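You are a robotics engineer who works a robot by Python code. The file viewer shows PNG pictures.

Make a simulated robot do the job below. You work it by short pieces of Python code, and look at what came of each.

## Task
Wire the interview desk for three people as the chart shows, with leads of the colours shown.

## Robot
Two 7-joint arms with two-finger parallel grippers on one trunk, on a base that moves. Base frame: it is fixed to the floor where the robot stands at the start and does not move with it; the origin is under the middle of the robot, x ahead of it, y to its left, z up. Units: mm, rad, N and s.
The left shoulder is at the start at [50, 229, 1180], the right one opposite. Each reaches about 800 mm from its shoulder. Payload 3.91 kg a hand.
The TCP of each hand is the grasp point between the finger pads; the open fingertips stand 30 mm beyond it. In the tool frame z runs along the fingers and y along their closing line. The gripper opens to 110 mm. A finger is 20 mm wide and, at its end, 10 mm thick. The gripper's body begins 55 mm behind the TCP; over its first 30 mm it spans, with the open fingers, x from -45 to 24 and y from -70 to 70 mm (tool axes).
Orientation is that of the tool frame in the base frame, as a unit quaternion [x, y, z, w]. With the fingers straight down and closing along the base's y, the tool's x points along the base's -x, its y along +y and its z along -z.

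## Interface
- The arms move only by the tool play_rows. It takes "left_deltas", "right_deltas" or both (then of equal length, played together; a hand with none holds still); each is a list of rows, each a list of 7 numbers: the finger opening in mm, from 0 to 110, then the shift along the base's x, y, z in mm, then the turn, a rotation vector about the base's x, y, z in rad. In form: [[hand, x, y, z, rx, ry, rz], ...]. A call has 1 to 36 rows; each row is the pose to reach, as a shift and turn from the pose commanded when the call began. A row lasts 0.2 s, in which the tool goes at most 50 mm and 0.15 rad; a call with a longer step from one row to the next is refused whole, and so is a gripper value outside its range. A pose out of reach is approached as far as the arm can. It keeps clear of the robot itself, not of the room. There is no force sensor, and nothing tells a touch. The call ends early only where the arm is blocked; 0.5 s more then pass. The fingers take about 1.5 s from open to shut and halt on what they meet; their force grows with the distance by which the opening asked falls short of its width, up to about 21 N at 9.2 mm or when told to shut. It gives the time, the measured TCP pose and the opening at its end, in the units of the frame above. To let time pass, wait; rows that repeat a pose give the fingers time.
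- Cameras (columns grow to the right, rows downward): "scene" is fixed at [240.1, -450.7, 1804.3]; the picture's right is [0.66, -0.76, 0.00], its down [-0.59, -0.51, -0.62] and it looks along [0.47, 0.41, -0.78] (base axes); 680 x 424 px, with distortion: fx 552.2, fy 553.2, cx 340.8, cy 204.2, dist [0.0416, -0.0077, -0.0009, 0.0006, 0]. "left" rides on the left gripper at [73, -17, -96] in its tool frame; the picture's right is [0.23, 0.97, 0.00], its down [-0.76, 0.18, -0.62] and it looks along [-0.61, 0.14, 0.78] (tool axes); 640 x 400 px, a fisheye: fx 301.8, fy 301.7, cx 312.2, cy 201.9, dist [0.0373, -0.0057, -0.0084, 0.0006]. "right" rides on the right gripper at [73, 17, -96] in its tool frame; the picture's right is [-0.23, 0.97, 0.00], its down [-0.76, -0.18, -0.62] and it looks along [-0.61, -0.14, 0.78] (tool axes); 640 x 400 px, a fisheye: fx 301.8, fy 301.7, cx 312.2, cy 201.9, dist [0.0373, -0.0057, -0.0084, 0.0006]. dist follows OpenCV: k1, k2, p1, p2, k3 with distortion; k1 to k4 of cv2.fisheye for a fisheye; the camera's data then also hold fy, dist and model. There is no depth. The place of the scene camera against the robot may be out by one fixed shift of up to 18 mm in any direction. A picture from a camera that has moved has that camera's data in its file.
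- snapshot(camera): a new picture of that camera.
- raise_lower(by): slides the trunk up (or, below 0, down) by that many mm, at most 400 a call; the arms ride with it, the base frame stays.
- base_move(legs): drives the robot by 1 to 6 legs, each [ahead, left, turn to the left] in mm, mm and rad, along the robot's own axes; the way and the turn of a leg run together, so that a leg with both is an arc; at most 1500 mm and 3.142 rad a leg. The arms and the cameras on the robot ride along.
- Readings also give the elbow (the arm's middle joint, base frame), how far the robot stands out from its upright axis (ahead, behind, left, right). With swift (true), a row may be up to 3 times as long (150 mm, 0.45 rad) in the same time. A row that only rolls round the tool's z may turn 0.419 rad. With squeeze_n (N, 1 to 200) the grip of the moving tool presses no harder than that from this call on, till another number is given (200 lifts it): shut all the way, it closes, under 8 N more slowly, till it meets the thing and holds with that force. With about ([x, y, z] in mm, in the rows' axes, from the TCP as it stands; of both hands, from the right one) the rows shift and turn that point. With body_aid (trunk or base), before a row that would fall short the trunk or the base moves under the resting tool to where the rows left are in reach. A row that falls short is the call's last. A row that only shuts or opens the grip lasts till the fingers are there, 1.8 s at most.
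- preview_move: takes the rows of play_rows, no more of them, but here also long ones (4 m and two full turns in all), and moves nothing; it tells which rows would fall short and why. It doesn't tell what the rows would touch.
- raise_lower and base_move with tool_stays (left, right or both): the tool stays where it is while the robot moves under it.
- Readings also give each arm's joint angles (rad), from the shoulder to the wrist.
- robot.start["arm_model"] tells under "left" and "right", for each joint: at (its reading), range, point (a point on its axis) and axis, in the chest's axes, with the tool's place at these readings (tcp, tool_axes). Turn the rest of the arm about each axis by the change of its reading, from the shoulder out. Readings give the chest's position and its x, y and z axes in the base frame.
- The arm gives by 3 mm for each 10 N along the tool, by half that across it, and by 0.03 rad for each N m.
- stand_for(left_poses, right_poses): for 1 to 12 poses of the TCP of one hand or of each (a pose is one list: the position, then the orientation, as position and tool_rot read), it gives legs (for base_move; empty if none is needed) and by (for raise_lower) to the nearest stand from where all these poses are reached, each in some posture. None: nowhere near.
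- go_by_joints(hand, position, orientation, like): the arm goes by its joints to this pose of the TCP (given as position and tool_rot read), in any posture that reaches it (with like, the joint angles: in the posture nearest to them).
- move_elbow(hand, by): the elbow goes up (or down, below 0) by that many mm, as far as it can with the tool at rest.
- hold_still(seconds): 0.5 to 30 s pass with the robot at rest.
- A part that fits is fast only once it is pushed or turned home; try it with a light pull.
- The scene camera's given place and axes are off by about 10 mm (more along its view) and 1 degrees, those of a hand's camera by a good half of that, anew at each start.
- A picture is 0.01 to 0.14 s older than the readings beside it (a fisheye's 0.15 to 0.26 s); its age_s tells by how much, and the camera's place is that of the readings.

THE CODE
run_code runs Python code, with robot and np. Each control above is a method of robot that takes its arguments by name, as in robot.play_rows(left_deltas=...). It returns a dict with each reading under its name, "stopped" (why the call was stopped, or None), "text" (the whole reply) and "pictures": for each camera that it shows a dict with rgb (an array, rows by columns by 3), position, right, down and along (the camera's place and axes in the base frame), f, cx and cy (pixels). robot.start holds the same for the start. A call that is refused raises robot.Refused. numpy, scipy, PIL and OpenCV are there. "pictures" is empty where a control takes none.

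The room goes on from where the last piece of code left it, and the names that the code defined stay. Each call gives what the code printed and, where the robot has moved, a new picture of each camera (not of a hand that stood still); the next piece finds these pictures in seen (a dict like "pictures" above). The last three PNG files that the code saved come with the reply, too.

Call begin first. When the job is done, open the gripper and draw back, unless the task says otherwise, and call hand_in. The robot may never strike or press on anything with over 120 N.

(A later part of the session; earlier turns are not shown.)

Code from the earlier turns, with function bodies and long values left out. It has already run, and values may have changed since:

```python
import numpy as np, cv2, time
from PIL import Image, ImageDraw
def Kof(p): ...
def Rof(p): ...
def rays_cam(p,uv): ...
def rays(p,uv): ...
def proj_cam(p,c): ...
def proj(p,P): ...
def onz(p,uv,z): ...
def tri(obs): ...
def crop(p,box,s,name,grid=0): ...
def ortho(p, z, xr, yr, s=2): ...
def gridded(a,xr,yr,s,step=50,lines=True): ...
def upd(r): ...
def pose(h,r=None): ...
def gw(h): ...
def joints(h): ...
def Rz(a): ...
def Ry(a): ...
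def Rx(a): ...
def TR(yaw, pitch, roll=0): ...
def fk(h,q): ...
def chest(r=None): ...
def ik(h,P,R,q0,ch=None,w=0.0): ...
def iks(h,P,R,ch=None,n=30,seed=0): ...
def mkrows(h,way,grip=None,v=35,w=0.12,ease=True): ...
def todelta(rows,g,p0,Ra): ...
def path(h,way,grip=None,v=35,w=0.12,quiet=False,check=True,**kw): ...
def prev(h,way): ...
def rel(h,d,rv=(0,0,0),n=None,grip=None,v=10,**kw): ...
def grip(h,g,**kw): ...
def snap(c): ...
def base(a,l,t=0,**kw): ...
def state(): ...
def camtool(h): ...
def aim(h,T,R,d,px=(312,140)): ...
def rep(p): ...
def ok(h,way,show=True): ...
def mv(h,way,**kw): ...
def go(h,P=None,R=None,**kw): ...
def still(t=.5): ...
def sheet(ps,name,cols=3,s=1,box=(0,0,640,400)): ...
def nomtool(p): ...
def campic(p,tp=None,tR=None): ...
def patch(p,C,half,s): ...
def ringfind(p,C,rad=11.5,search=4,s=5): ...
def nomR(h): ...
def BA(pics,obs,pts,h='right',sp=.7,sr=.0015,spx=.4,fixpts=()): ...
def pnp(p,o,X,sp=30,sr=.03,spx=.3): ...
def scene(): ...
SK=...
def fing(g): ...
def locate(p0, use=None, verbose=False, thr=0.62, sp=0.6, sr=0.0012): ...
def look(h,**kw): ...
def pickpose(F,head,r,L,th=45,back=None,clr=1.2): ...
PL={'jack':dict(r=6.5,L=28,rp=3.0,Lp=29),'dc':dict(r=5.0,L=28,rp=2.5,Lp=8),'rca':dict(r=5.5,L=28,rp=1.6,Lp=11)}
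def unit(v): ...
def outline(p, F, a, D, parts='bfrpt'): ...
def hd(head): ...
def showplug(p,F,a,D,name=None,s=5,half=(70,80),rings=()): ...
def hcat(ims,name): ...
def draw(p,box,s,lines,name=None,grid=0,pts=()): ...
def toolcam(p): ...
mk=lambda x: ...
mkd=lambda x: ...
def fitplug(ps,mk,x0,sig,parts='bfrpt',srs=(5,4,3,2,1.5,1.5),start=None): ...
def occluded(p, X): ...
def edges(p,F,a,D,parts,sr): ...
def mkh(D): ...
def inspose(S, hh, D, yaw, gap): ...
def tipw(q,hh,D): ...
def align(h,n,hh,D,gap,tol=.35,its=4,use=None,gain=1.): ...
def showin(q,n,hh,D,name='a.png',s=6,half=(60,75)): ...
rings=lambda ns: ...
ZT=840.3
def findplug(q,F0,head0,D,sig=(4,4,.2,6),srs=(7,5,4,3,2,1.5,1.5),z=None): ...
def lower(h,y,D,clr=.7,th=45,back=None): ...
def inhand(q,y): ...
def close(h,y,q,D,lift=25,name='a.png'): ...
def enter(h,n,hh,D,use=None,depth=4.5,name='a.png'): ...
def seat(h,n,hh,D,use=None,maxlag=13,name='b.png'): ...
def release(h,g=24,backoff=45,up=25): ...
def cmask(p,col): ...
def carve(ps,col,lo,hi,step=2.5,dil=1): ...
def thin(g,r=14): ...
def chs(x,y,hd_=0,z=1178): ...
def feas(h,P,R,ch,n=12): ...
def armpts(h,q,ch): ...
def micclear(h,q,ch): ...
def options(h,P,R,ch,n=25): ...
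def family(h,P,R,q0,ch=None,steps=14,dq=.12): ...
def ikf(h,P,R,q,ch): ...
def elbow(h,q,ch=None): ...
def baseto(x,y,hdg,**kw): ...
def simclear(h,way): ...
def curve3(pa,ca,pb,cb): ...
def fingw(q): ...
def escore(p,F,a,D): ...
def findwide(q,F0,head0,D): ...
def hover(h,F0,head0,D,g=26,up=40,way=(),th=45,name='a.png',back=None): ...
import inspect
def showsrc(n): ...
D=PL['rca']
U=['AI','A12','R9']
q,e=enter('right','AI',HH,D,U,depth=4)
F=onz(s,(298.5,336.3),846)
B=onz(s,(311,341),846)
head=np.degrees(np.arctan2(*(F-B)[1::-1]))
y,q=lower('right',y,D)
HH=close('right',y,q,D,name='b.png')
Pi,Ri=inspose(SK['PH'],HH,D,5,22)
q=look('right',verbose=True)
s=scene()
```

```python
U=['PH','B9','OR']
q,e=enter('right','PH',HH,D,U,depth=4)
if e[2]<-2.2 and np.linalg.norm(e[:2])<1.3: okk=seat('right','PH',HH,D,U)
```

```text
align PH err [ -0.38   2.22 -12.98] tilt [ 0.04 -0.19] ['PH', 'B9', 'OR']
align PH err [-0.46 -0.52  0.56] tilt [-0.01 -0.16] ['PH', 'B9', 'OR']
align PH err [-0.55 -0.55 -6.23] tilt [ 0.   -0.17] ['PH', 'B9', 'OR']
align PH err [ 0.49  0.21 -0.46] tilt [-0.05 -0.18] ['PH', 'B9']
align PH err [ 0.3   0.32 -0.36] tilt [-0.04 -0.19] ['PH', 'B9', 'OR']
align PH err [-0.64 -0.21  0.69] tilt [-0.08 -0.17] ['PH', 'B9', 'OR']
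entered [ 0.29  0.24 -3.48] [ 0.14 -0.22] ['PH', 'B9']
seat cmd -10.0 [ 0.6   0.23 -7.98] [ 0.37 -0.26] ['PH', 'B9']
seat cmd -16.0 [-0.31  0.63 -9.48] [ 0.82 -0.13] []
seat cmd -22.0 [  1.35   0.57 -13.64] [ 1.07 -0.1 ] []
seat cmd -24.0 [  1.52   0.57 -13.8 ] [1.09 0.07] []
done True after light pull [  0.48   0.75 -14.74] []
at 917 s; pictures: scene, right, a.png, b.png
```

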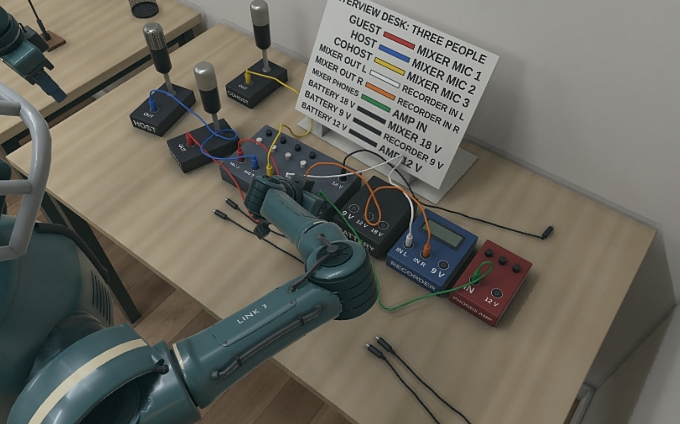

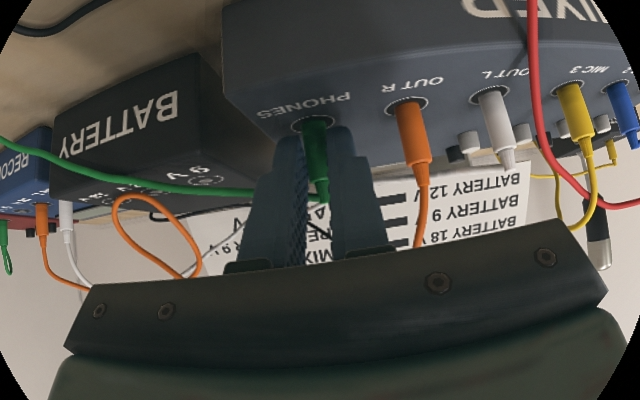

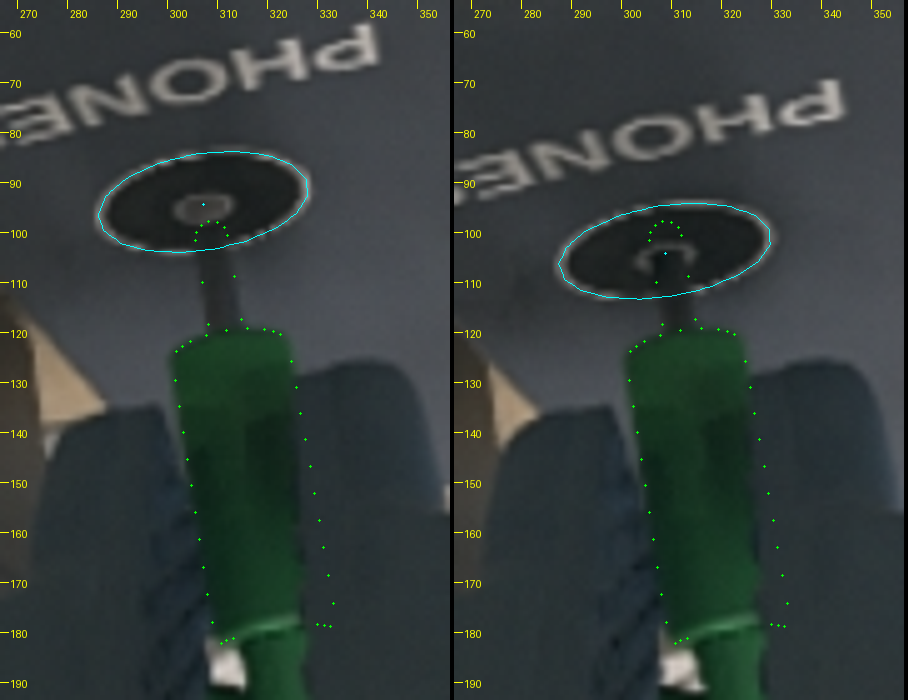

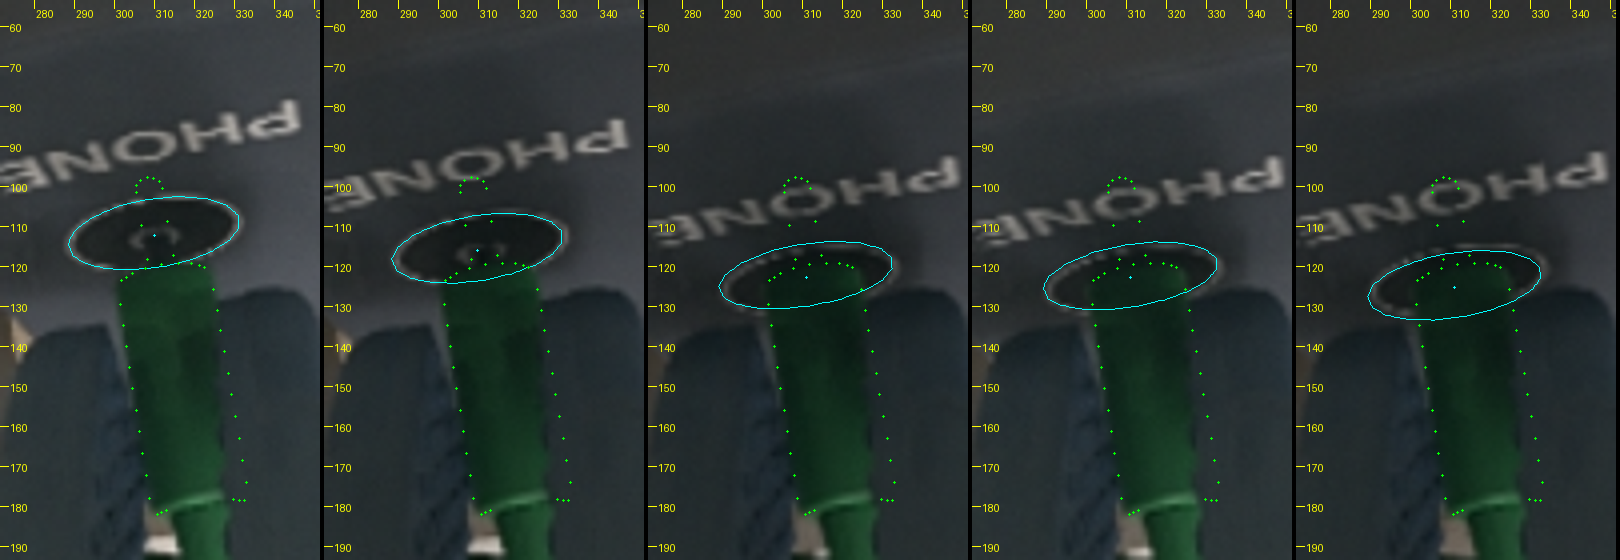

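```python
q=release('right',g=21,backoff=42,up=30)
mv('right',[(np.array([700,80,1030.]),TR(0,28))],v=22,w=.1); q2=look('right')
mv('right',[(np.array([700,-130,1040.]),TR(0,25))],v=25,w=.1); q1=look('right')
mv('right',[(np.array([560,-400,1120.]),TR(-10,10))],v=30,w=.1)
s=scene(); crop(s,(200,130,580,380),5,'a.png')
Image.fromarray(np.vstack([q1['rgb'][:260],q2['rgb'][:260]])).resize((1600,1300),Image.BICUBIC).save('b.png')
for col in ('orange','green'):
    g=carve([q1,q2,s],col,(680,-300,840),(980,170,1030)); print(col,np.round(thin(g,20)).tolist())
```

```text
right at [ 699.4   80.7 1030.1] err [-0.6  0.7  0.1] 0.0067 grip 20.8 q [ 1.83  0.41 -1.8   1.8  -1.86  1.32 -1.69]
right at [ 701.9 -131.1 1039.8] err [ 1.9 -1.1 -0.2] 0.0023 grip 20.8 q [ 1.9   1.01 -1.86  1.92 -1.77  1.24 -2.18]
right at [ 558.2 -399.3 1120.1] err [-1.8  0.7  0.1] 0.0039 grip 20.8 q [ 2.06  1.6  -1.63  1.71 -1.57  1.84 -2.86]
orange [[782.0, 140.0, 912.0], [776.0, -41.0, 1004.0], [789.0, 147.0, 896.0], [788.0, 144.0, 924.0], [795.0, 149.0, 907.0], [798.0, 152.0, 887.0], [808.0, -13.0, 952.0], [814.0, -34.0, 908.0], [823.0, -2.0, 913.0], [825.0, -25.0, 891.0], [834.0, -147.0, 898.0], [834.0, -147.0, 919.0], [832.0, 1.0, 920.0], [842.0, -148.0, 882.0], [871.0, -69.0, 973.0]]
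green [[715.0, -169.0, 854.0], [729.0, -178.0, 862.0], [736.0, -102.0, 851.0], [748.0, -189.0, 868.0], [755.0, -68.0, 867.0], [760.0, -49.0, 874.0], [763.0, -201.0, 874.0], [764.0, -32.0, 883.0], [764.0, 71.0, 937.0], [769.0, -13.0, 893.0], [771.0, 5.0, 901.0], [770.0, -38.0, 872.0], [774.0, 24.0, 909.0], [778.0, 81.0, 930.0], [778.0, -213.0, 880.0], [776.0, -16.0, 882.0], [779.0, 42.0, 913.0], [780.0, 3.0, 890.0], [783.0, 22.0, 898.0], [784.0, 61.0, 916.0], [788.0, 97.0, 902.0], [789.0, 92.0, 922.0], [788.0, 41.0, 902.0], [792.0, -226.0, 884.0], [788.0, 8.0, 882.0], [793.0, 60.0, 906.0], [794.0, 78.0, 914.0], [798.0, 102.0, 891.0], [799.0, 99.0, 910.0], [801.0, -234.0, 887.0], [806.0, 96.0, 900.0], [812.0, 100.0, 891.0], [819.0, 98.0, 875.0], [837.0, -253.0, 897.0], [846.0, -254.0, 908.0], [851.0, -256.0, 890.0], [849.0, -254.0, 926.0], [855.0, -254.0, 910.0]]
at 930 s; pictures: scene, right, a.png, b.png
```

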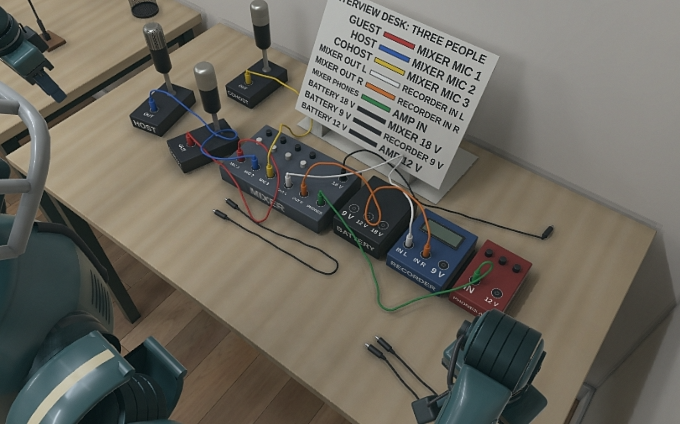

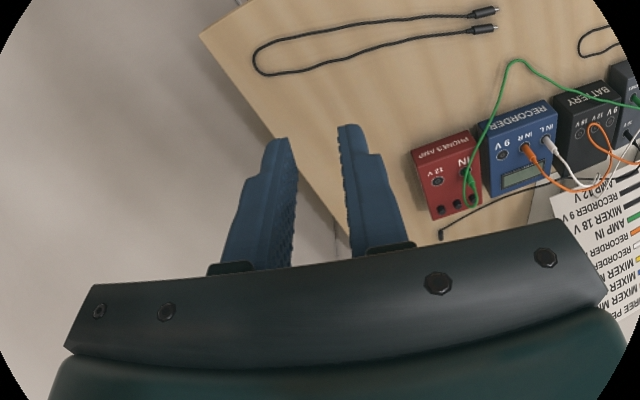

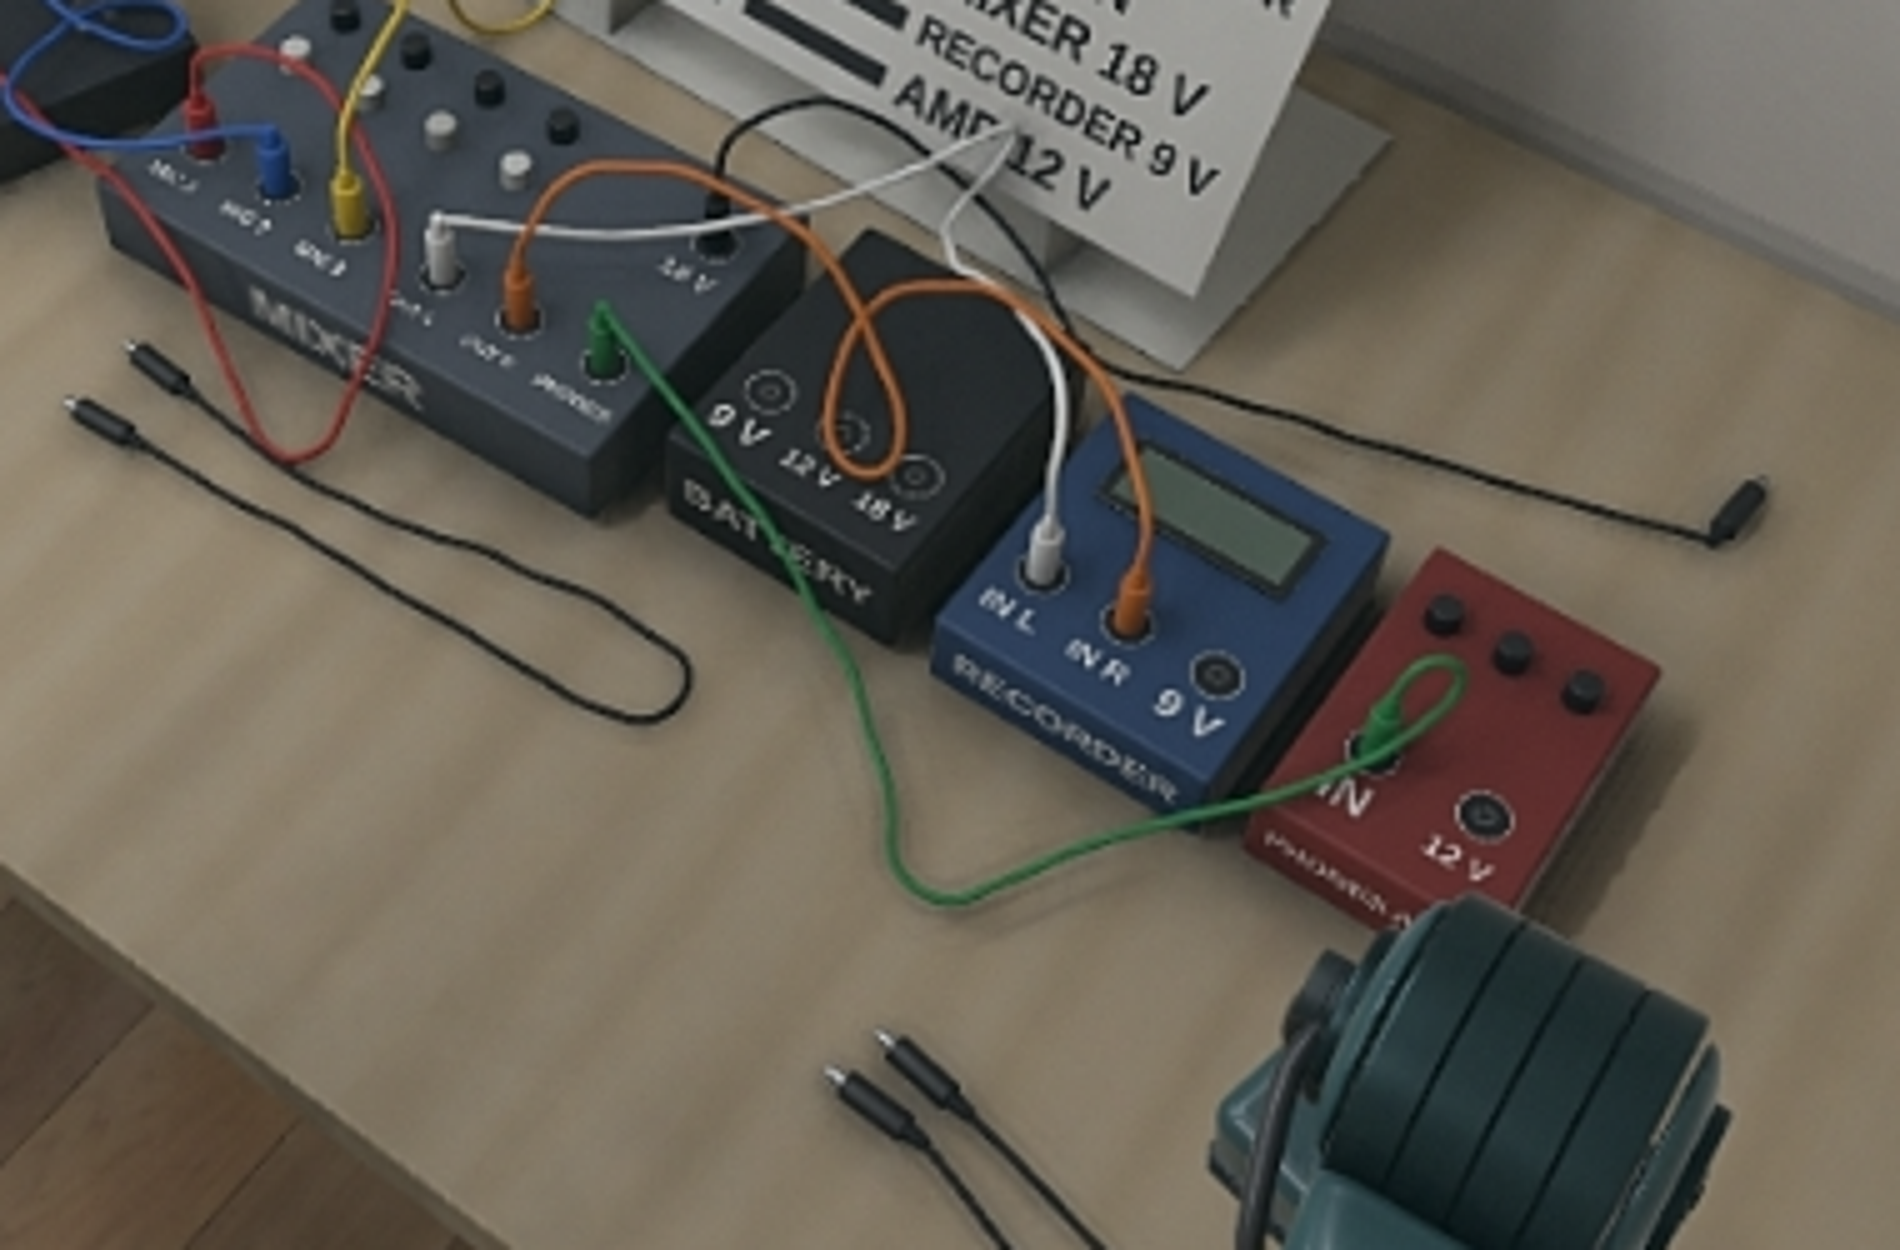

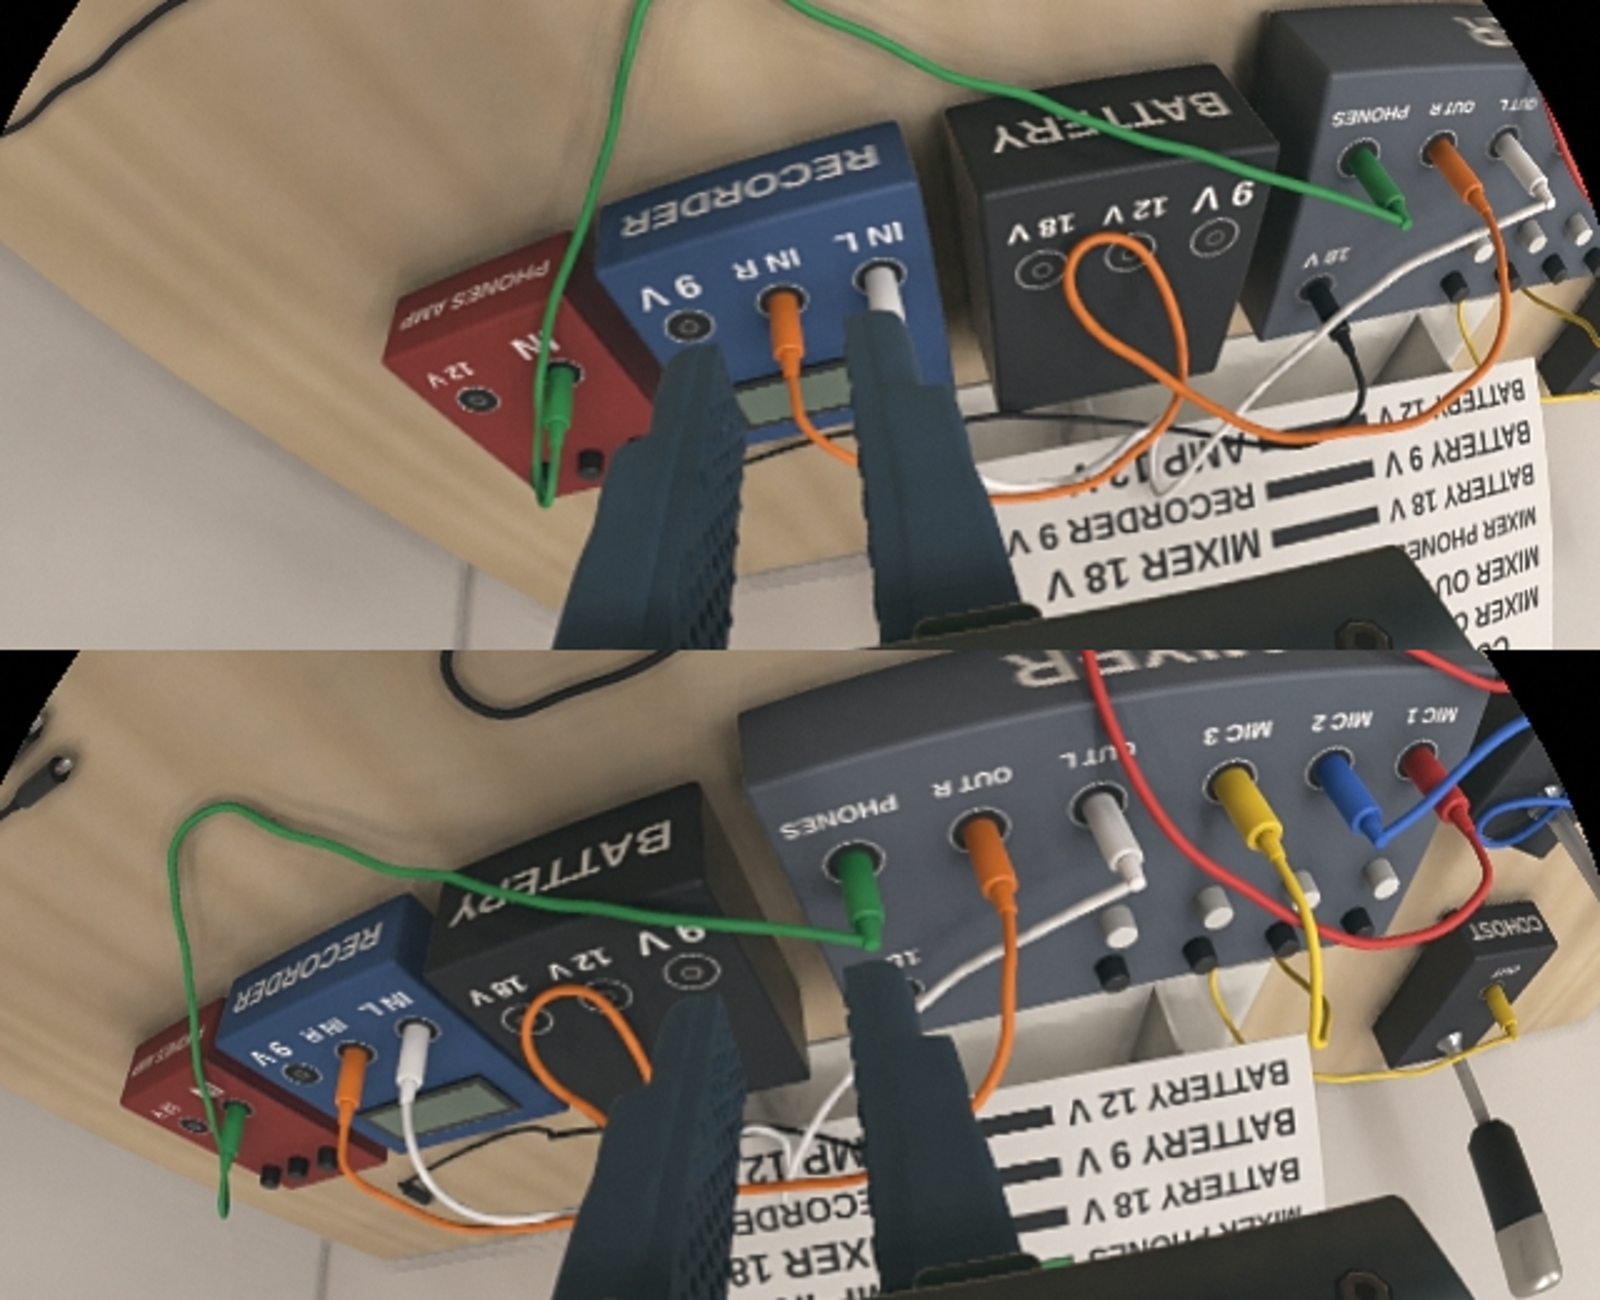

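```python
grip('right',10)
R=TR(0,0); y0=-21
way=[(np.array([700,-120,1060.]),R),(np.array([785,y0,965.]),R)]
print(ok('right',way+[(np.array([785,y0,932.]),R),(np.array([880,y0,932.]),R)]))
mv('right',way,v=28,w=.1); q=look('right',verbose=True); print(q['tp'])
crop(q,(160,0,480,260),4,'a.png',20)
```

```text
PREVIEW 8 right hand would fall short: row 8 (row 8: the arm is stretched; short by 34.0 mm and 0.0 rad; no clear posture reaches the last pose from here; it does with the base 100.0 mm ahead and 0.0 to the left; it does with the tool turned by [0.0, -0.524, 0.0] rad about the base axes; with body_aid the robot looks for a place from which the rows are in reach)
False
right at [784.5 -21.8 963.7] err [-0.5 -0.8 -1.3] 0.0049 grip 9.6 q [ 1.66  0.36 -1.83  1.04 -1.38  1.42 -2.48]
locate ['A12', 'AI', 'B9', 'R9', 'RR'] corr [-0.04  0.07 -0.28] [-0.91 -0.09  0.94] res 0.051000000000000004
[784.28 -21.8  963.1 ]
at 937 s; pictures: scene, right, a.png
```

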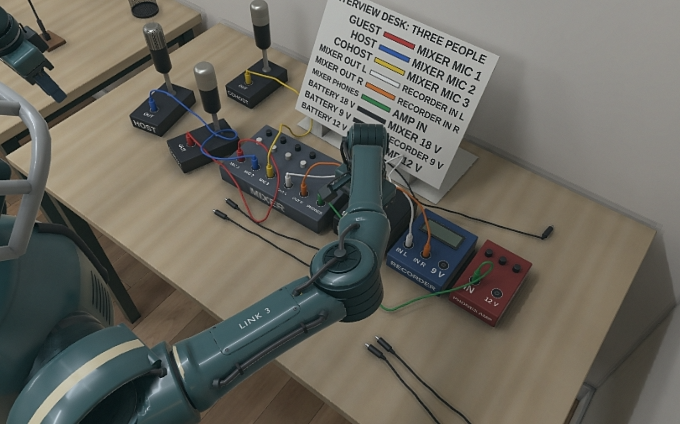

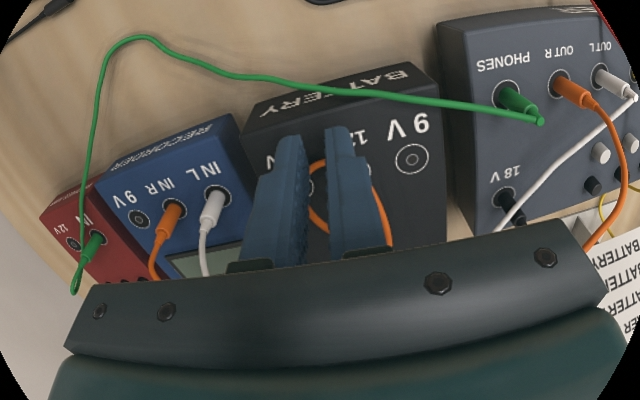

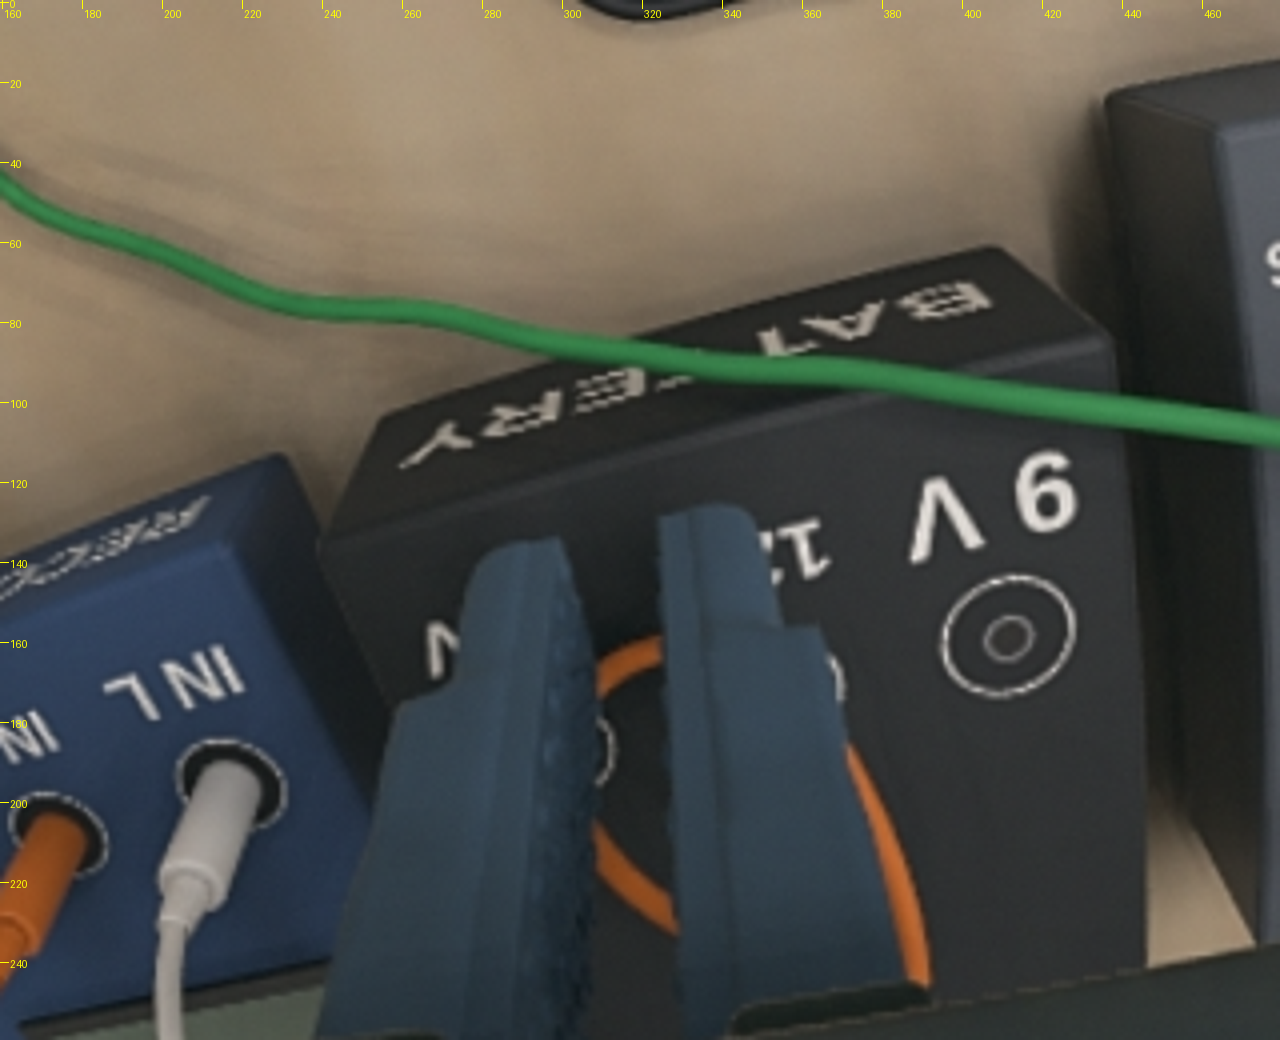

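```python
baseto(262,70,0,tool_stays='right'); state()
R=TR(0,0)
print(ok('right',[(np.array([790,y0,933.]),R),(np.array([885,y0,933.]),R)]))
go('right',np.array([790,y0,942.]),R,v=8); q=look('right',verbose=True); print(q['tp'], q['tR'][:,2])
```

```text
base None [257.4, 72.8, -0.001] [572.0, 295.0, 600.0, 394.0]
left [ 574.5  425.1 1171.7] z [ 0.26 -0.   -0.97] g 20.8 q [ 2.48  1.5  -1.8   2.21 -1.27  1.88 -2.39] elb [339.0, 607.8, 1204.9]
right [782.8 -20.8 964.7] z [ 0.  0. -1.] g 9.6 q [ 1.71  0.37 -1.85  1.39 -1.4   1.37 -2.17] elb [600.9, -253.7, 1212.4]
base [257.5, 72.7, -0.001] chest [258.7, 70.9, 1174.4] [572.0, 295.0, 600.0, 394.0] [-395.0, 108.0]
True
right at [789.4 -23.  940.8] err [-0.6 -2.  -1.2] 0.0028 grip 9.6 q [ 1.67  0.36 -1.86  1.34 -1.42  1.34 -2.19]
locate ['AI', 'B9', 'R9', 'RR'] corr [ 0.2  -0.78 -0.5 ] [0.1  0.03 0.37] res 0.0645
[790.28 -22.94 941.15] [ 0.  0. -1.]
at 942 s; pictures: scene, right, left
```

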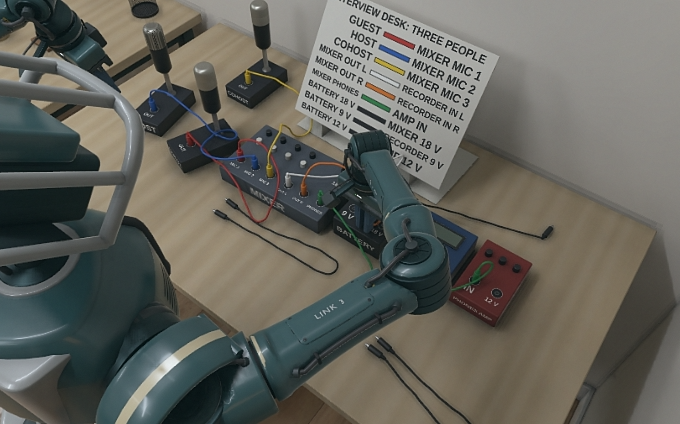

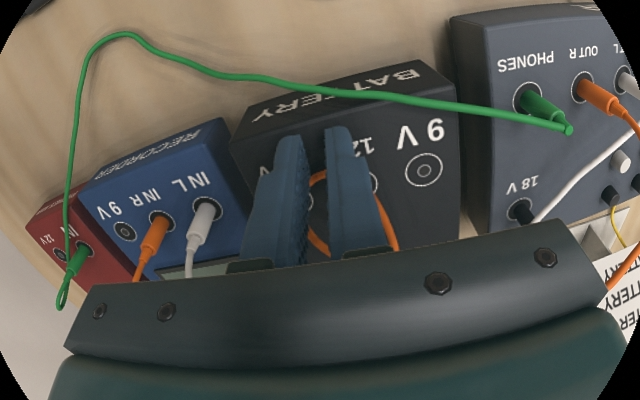

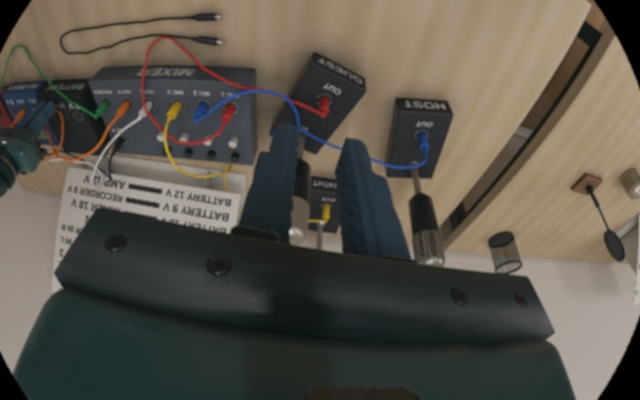

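```python
rel('right',[0,2,-7.5],v=4); q=look('right'); print(q['tp'])
rel('right',[30,0,933.5-q['tp'][2]],v=5); q=look('right'); print(q['tp']); a1=q['rgb']
rel('right',[30,0,933.5-q['tp'][2]],v=5); q=look('right'); print(q['tp']); a2=q['rgb']
ql=campic(snap('left')); 
hcat([crop(a1,(200,60,520,300),2,None),crop(a2,(200,60,520,300),2,None),crop(ql,(0,40,160,200),3,None)],'a.png')
```

```text
[789.9  -20.43 933.71]
[819.55 -19.71 933.35]
[849.65 -20.73 933.78]
at 948 s; pictures: scene, right, a.png
```

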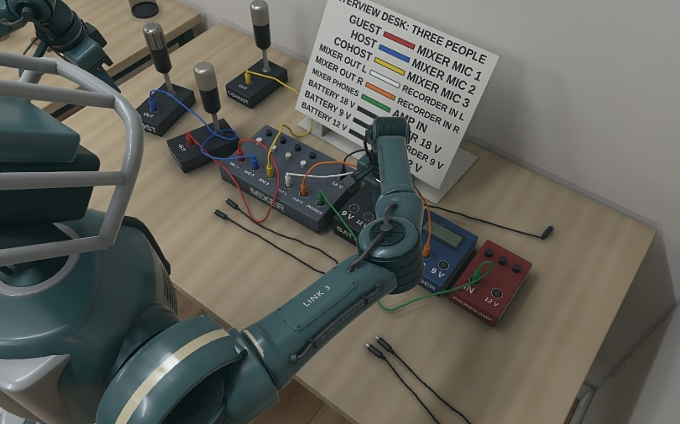

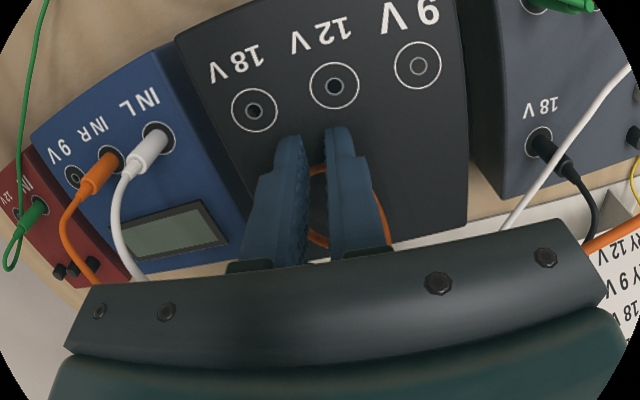

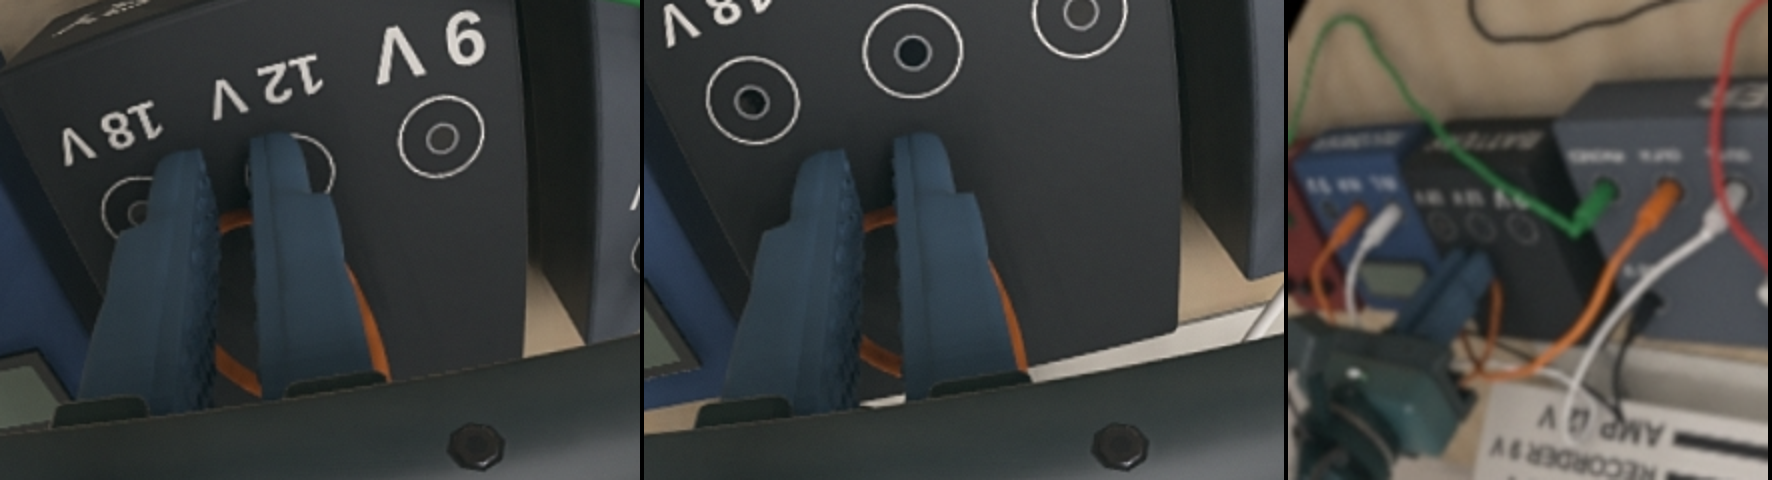

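```python
rel('right',[45,0,933.5-q['tp'][2]],v=5); q=look('right'); print(q['tp']); a1=q['rgb']; l1=snap('left')
rel('right',[-70,0,4],v=8); q=look('right'); a2=q['rgb']; l2=snap('left')
mv('right',[(np.array([790,-30,990.]),TR(0,5)),(np.array([690,-150,1060.]),TR(0,20))],v=22,w=.1)
robot.hold_still(seconds=2); q=look('right')
hcat([crop(a1,(200,60,520,300),2,None),crop(l1,(0,40,160,200),3,None),crop(a2,(200,60,520,300),2,None)],'a.png')
```

```text
[895.45 -19.13 933.23]
right at [ 689.3 -149.8 1059.7] err [-0.7  0.2 -0.3] 0.0038 grip 9.6 q [ 2.03  1.   -1.86  2.16 -1.64  1.37 -1.99]
at 959 s; pictures: scene, right, a.png
```

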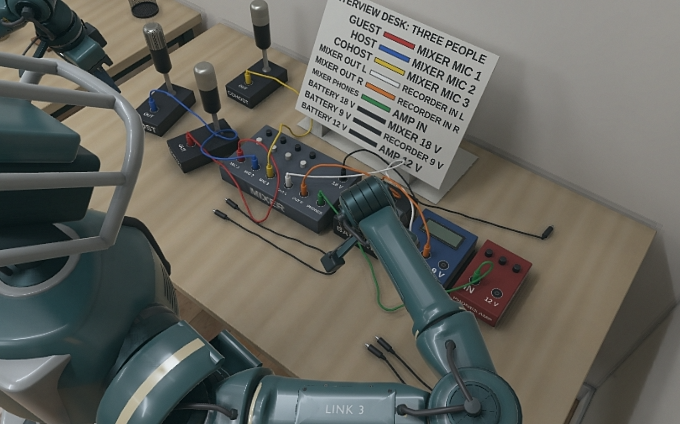

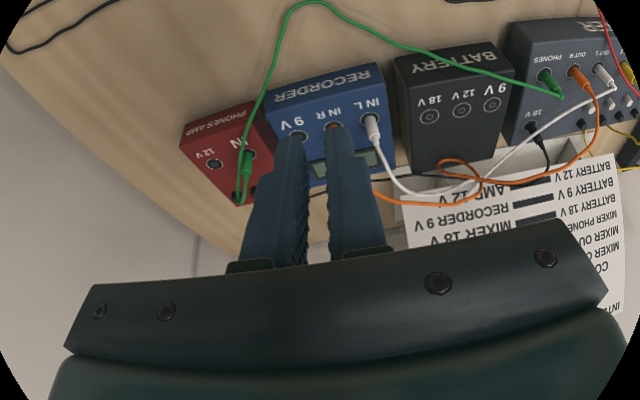

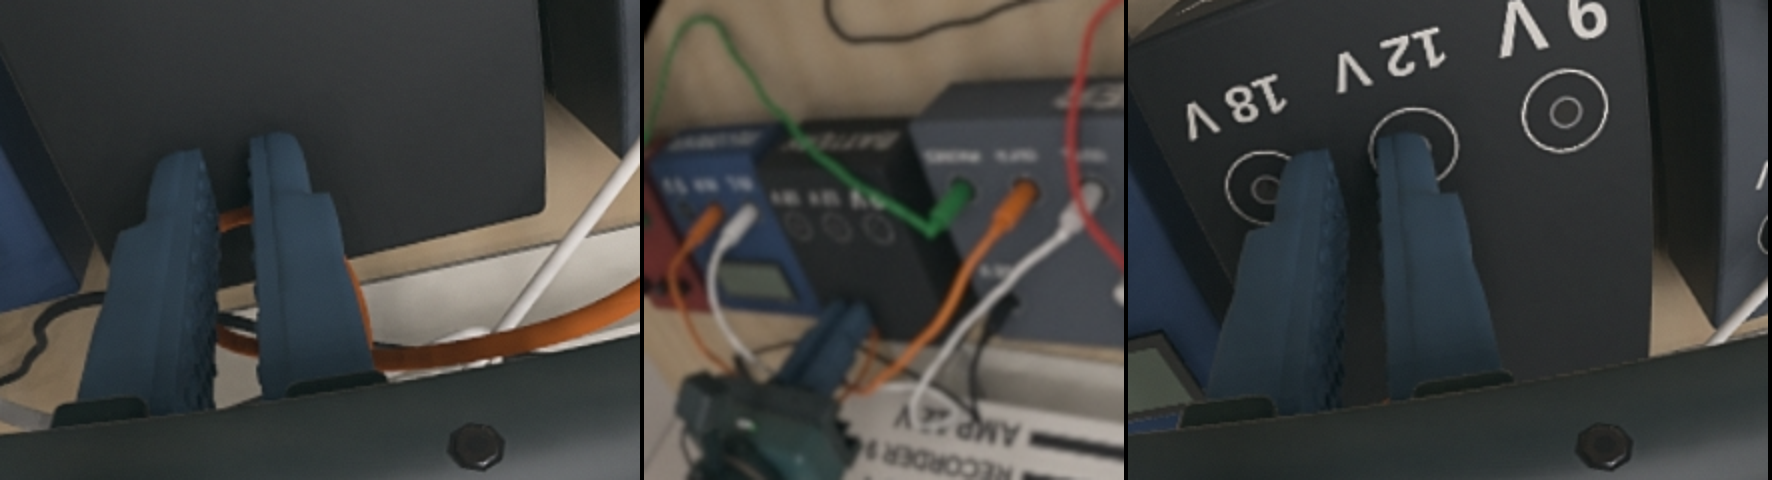

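```python
s=scene(); crop(s,(520,210,580,255),16,'a.png',5)
D=PL['dc']
mv('right',[(np.array([640,-170,1130.]),TR(-20,15))],v=25,w=.1)
baseto(255,-60,20); baseto(303,-88,41); state()
```

```text
right at [ 640.4 -170.1 1131.4] err [ 0.4 -0.1  1.4] 0.0022 grip 9.6 q [ 2.21  1.03 -1.78  2.18 -1.37  1.64 -1.68]
base None [254.4, -62.3, 0.353] [414.0, 295.0, 599.0, 548.0]
base None [307.1, -86.6, 0.712] [415.0, 295.0, 600.0, 547.0]
left [ 311.1  386.7 1169.6] z [ 0.19  0.17 -0.97] g 20.8 q [ 2.48  1.5  -1.8   2.21 -1.27  1.88 -2.39] elb [11.2, 370.3, 1204.4]
right [ 750.1  -17.3 1130.7] z [ 0.24  0.09 -0.97] g 9.6 q [ 2.21  1.03 -1.78  2.18 -1.37  1.64 -1.68] elb [767.0, -325.0, 1277.5]
base [307.2, -86.7, 0.712] chest [304.0, -87.1, 1174.8] [415.0, 295.0, 600.0, 547.0] [-395.0, 108.0]
at 966 s; pictures: scene, right, left, a.png
```

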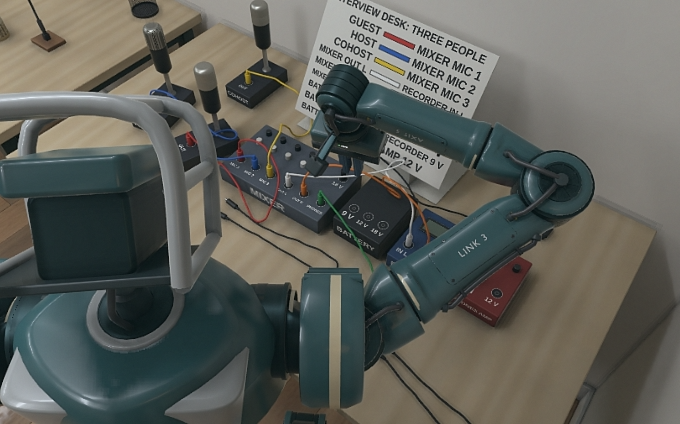

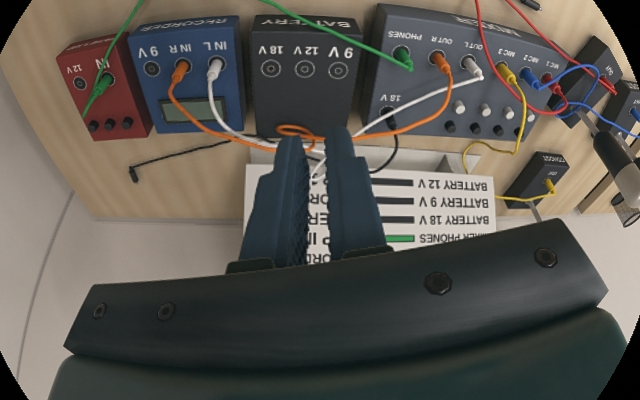

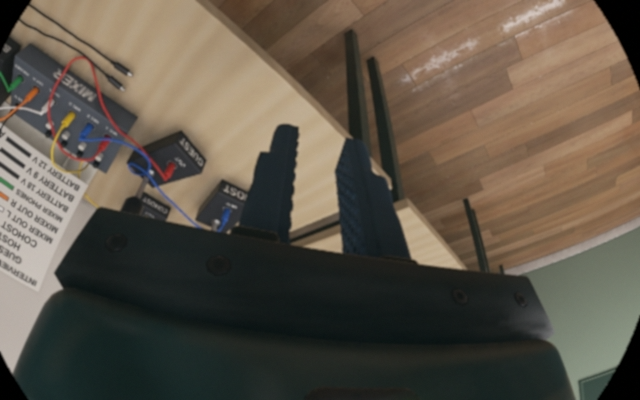

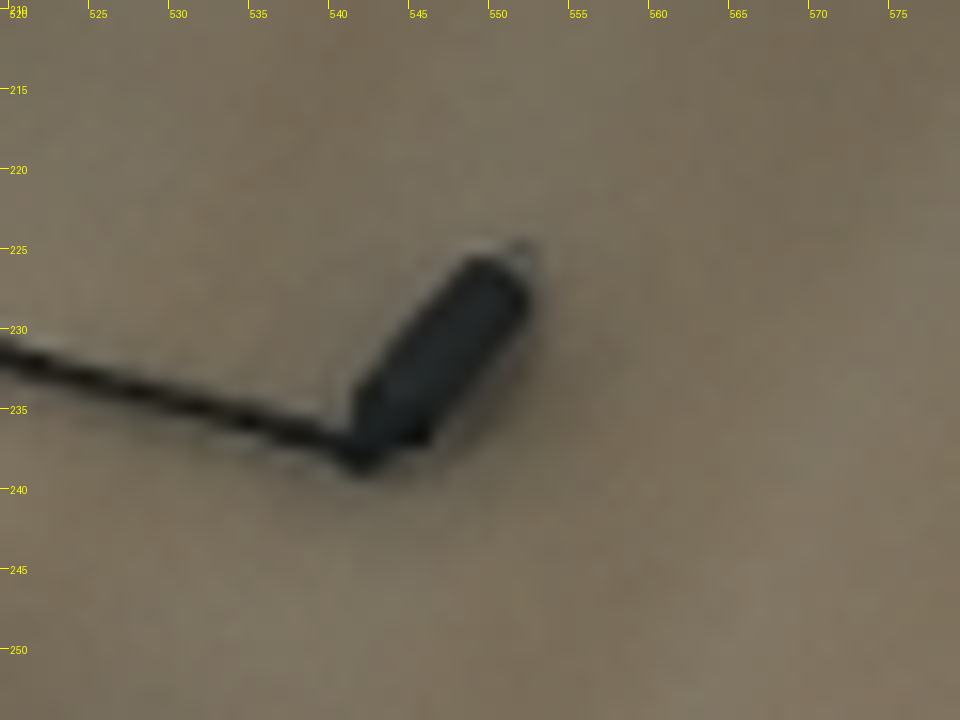

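```python
F=onz(s,(550.4,227.2),846); B=onz(s,(544,235),846); head=np.degrees(np.arctan2(*(F-B)[1::-1])); print(F,B,head)
P,R=pickpose(F,head,D['r'],D['L'],45,None,clr=.7)
way=[(np.array([850,-200,1100.]),TR(-70,5)),(np.array([970,-290,1040.]),TR(-140,-30))]
print(ok('right',way+[(P+[0,0,40],R),(P,R)]))
y,q=hover('right',F[:2],head,D,g=24,way=way)
```

```text
[1089.39 -298.11  846.  ] [1062.09 -297.79  846.  ] -0.6794383914085624
PREVIEW 15 right hand would fall short: row 13, 14, 15 (row 13: joint 3, 7 at its end (1 is at the shoulder); short by 25.0 mm and 2.862 rad; another posture of the arm reaches the last pose; with body_aid the robot looks for a place from which the rows are in reach)
False
PREVIEW 14 right hand would fall short: row 13, 14 (row 13: joint 7 at its end (1 is at the shoulder); short by 25.0 mm and 2.862 rad; another posture of the arm reaches the last pose; with body_aid the robot looks for a place from which the rows are in reach)
Traceback (most recent call last):
  File "code128", line 5, in <module>
    y,q=hover('right',F[:2],head,D,g=24,way=way)
        ~~~~~^^^^^^^^^^^^^^^^^^^^^^^^^^^^^^^^^^^
RuntimeError: preview says short
at 967 s; pictures: scene, right
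```

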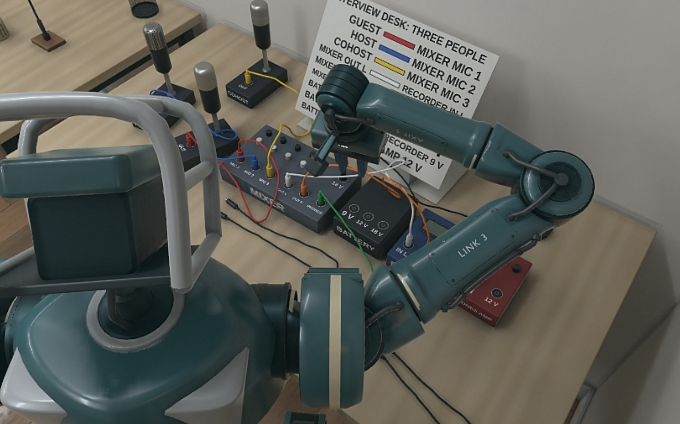

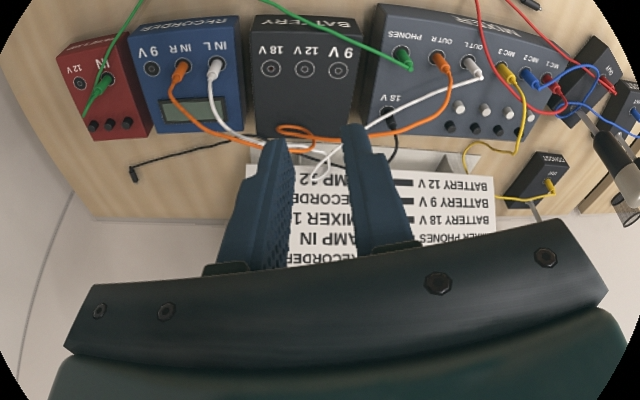

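```python
mv('right',[(np.array([850,-200,1100.]),TR(-70,5))],v=28,w=.11)
way=[(np.array([970,-290,1040.]),TR(-140,-30))]
print(ok('right',way+[(P+[0,0,40],R),(P,R)]))
y,q=hover('right',F[:2],head,D,g=24,way=way)
```

```text
right at [ 850.3 -200.7 1100.2] err [ 0.3 -0.7  0.2] 0.0021 grip 23.6 q [ 2.17  1.51 -1.81  1.96 -1.46  1.95 -0.76]
True
right at [1054.1 -297.7  908.3] err [-0.45 -0.   -0.98] 0.0028 grip 23.6 q [ 1.94  1.63 -2.34  1.6  -2.41  0.7   1.23]
plug [1093.89 -298.42  845.86   -0.8 ] (0.22, np.float64(1.65)) []
at 977 s; pictures: scene, right, a.png
```

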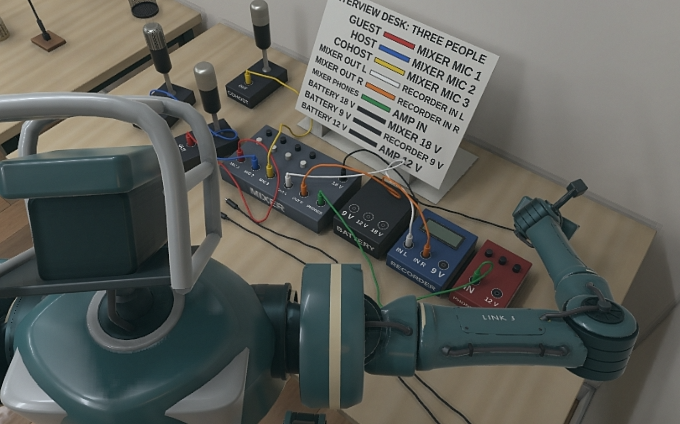

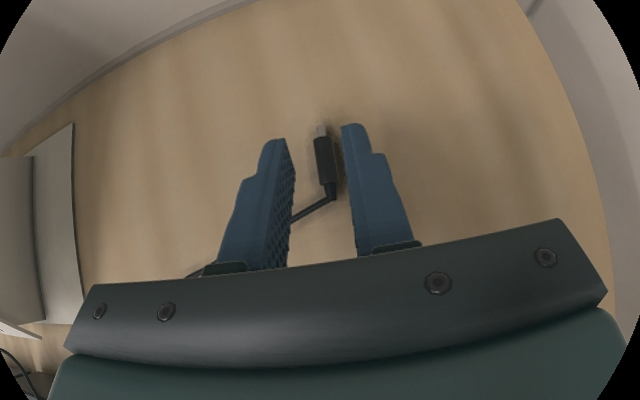

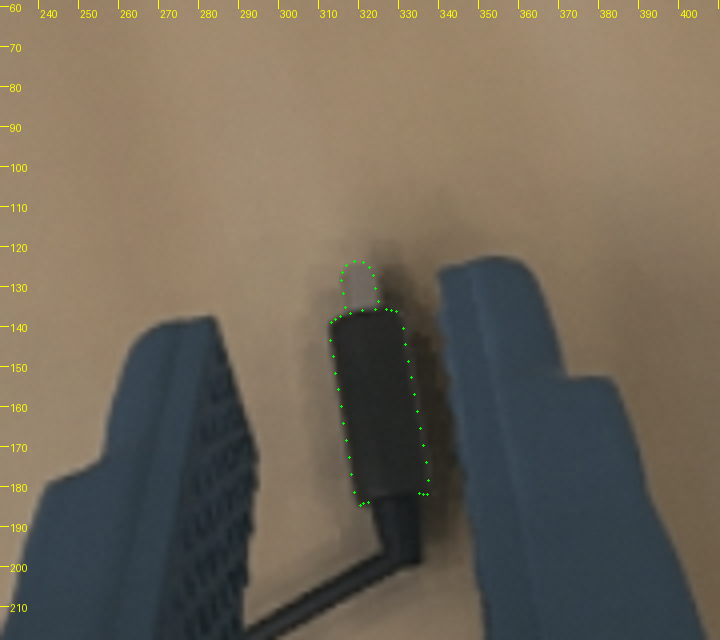

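```python
state()
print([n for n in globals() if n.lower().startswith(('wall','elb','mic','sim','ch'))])
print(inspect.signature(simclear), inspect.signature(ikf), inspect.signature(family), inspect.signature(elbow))
# wall foot from the present hand picture
for px in [(556,95),(585,160),(600,220)]: print(px,onz(q,px,ZT))
crop(q,(440,0,640,300),4,'a.png',20)
```

```text
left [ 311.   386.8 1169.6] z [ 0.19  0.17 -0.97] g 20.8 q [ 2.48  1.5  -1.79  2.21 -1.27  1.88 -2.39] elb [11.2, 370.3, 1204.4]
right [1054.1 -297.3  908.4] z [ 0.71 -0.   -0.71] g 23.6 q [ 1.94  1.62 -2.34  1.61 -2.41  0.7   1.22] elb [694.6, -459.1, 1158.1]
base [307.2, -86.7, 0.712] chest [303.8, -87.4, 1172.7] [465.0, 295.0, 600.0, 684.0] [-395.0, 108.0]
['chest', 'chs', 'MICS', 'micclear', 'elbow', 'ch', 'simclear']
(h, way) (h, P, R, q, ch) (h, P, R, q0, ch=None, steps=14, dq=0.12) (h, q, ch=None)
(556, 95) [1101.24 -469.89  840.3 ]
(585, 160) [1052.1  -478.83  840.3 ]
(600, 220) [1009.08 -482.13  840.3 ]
at 977 s; pictures: a.png
```

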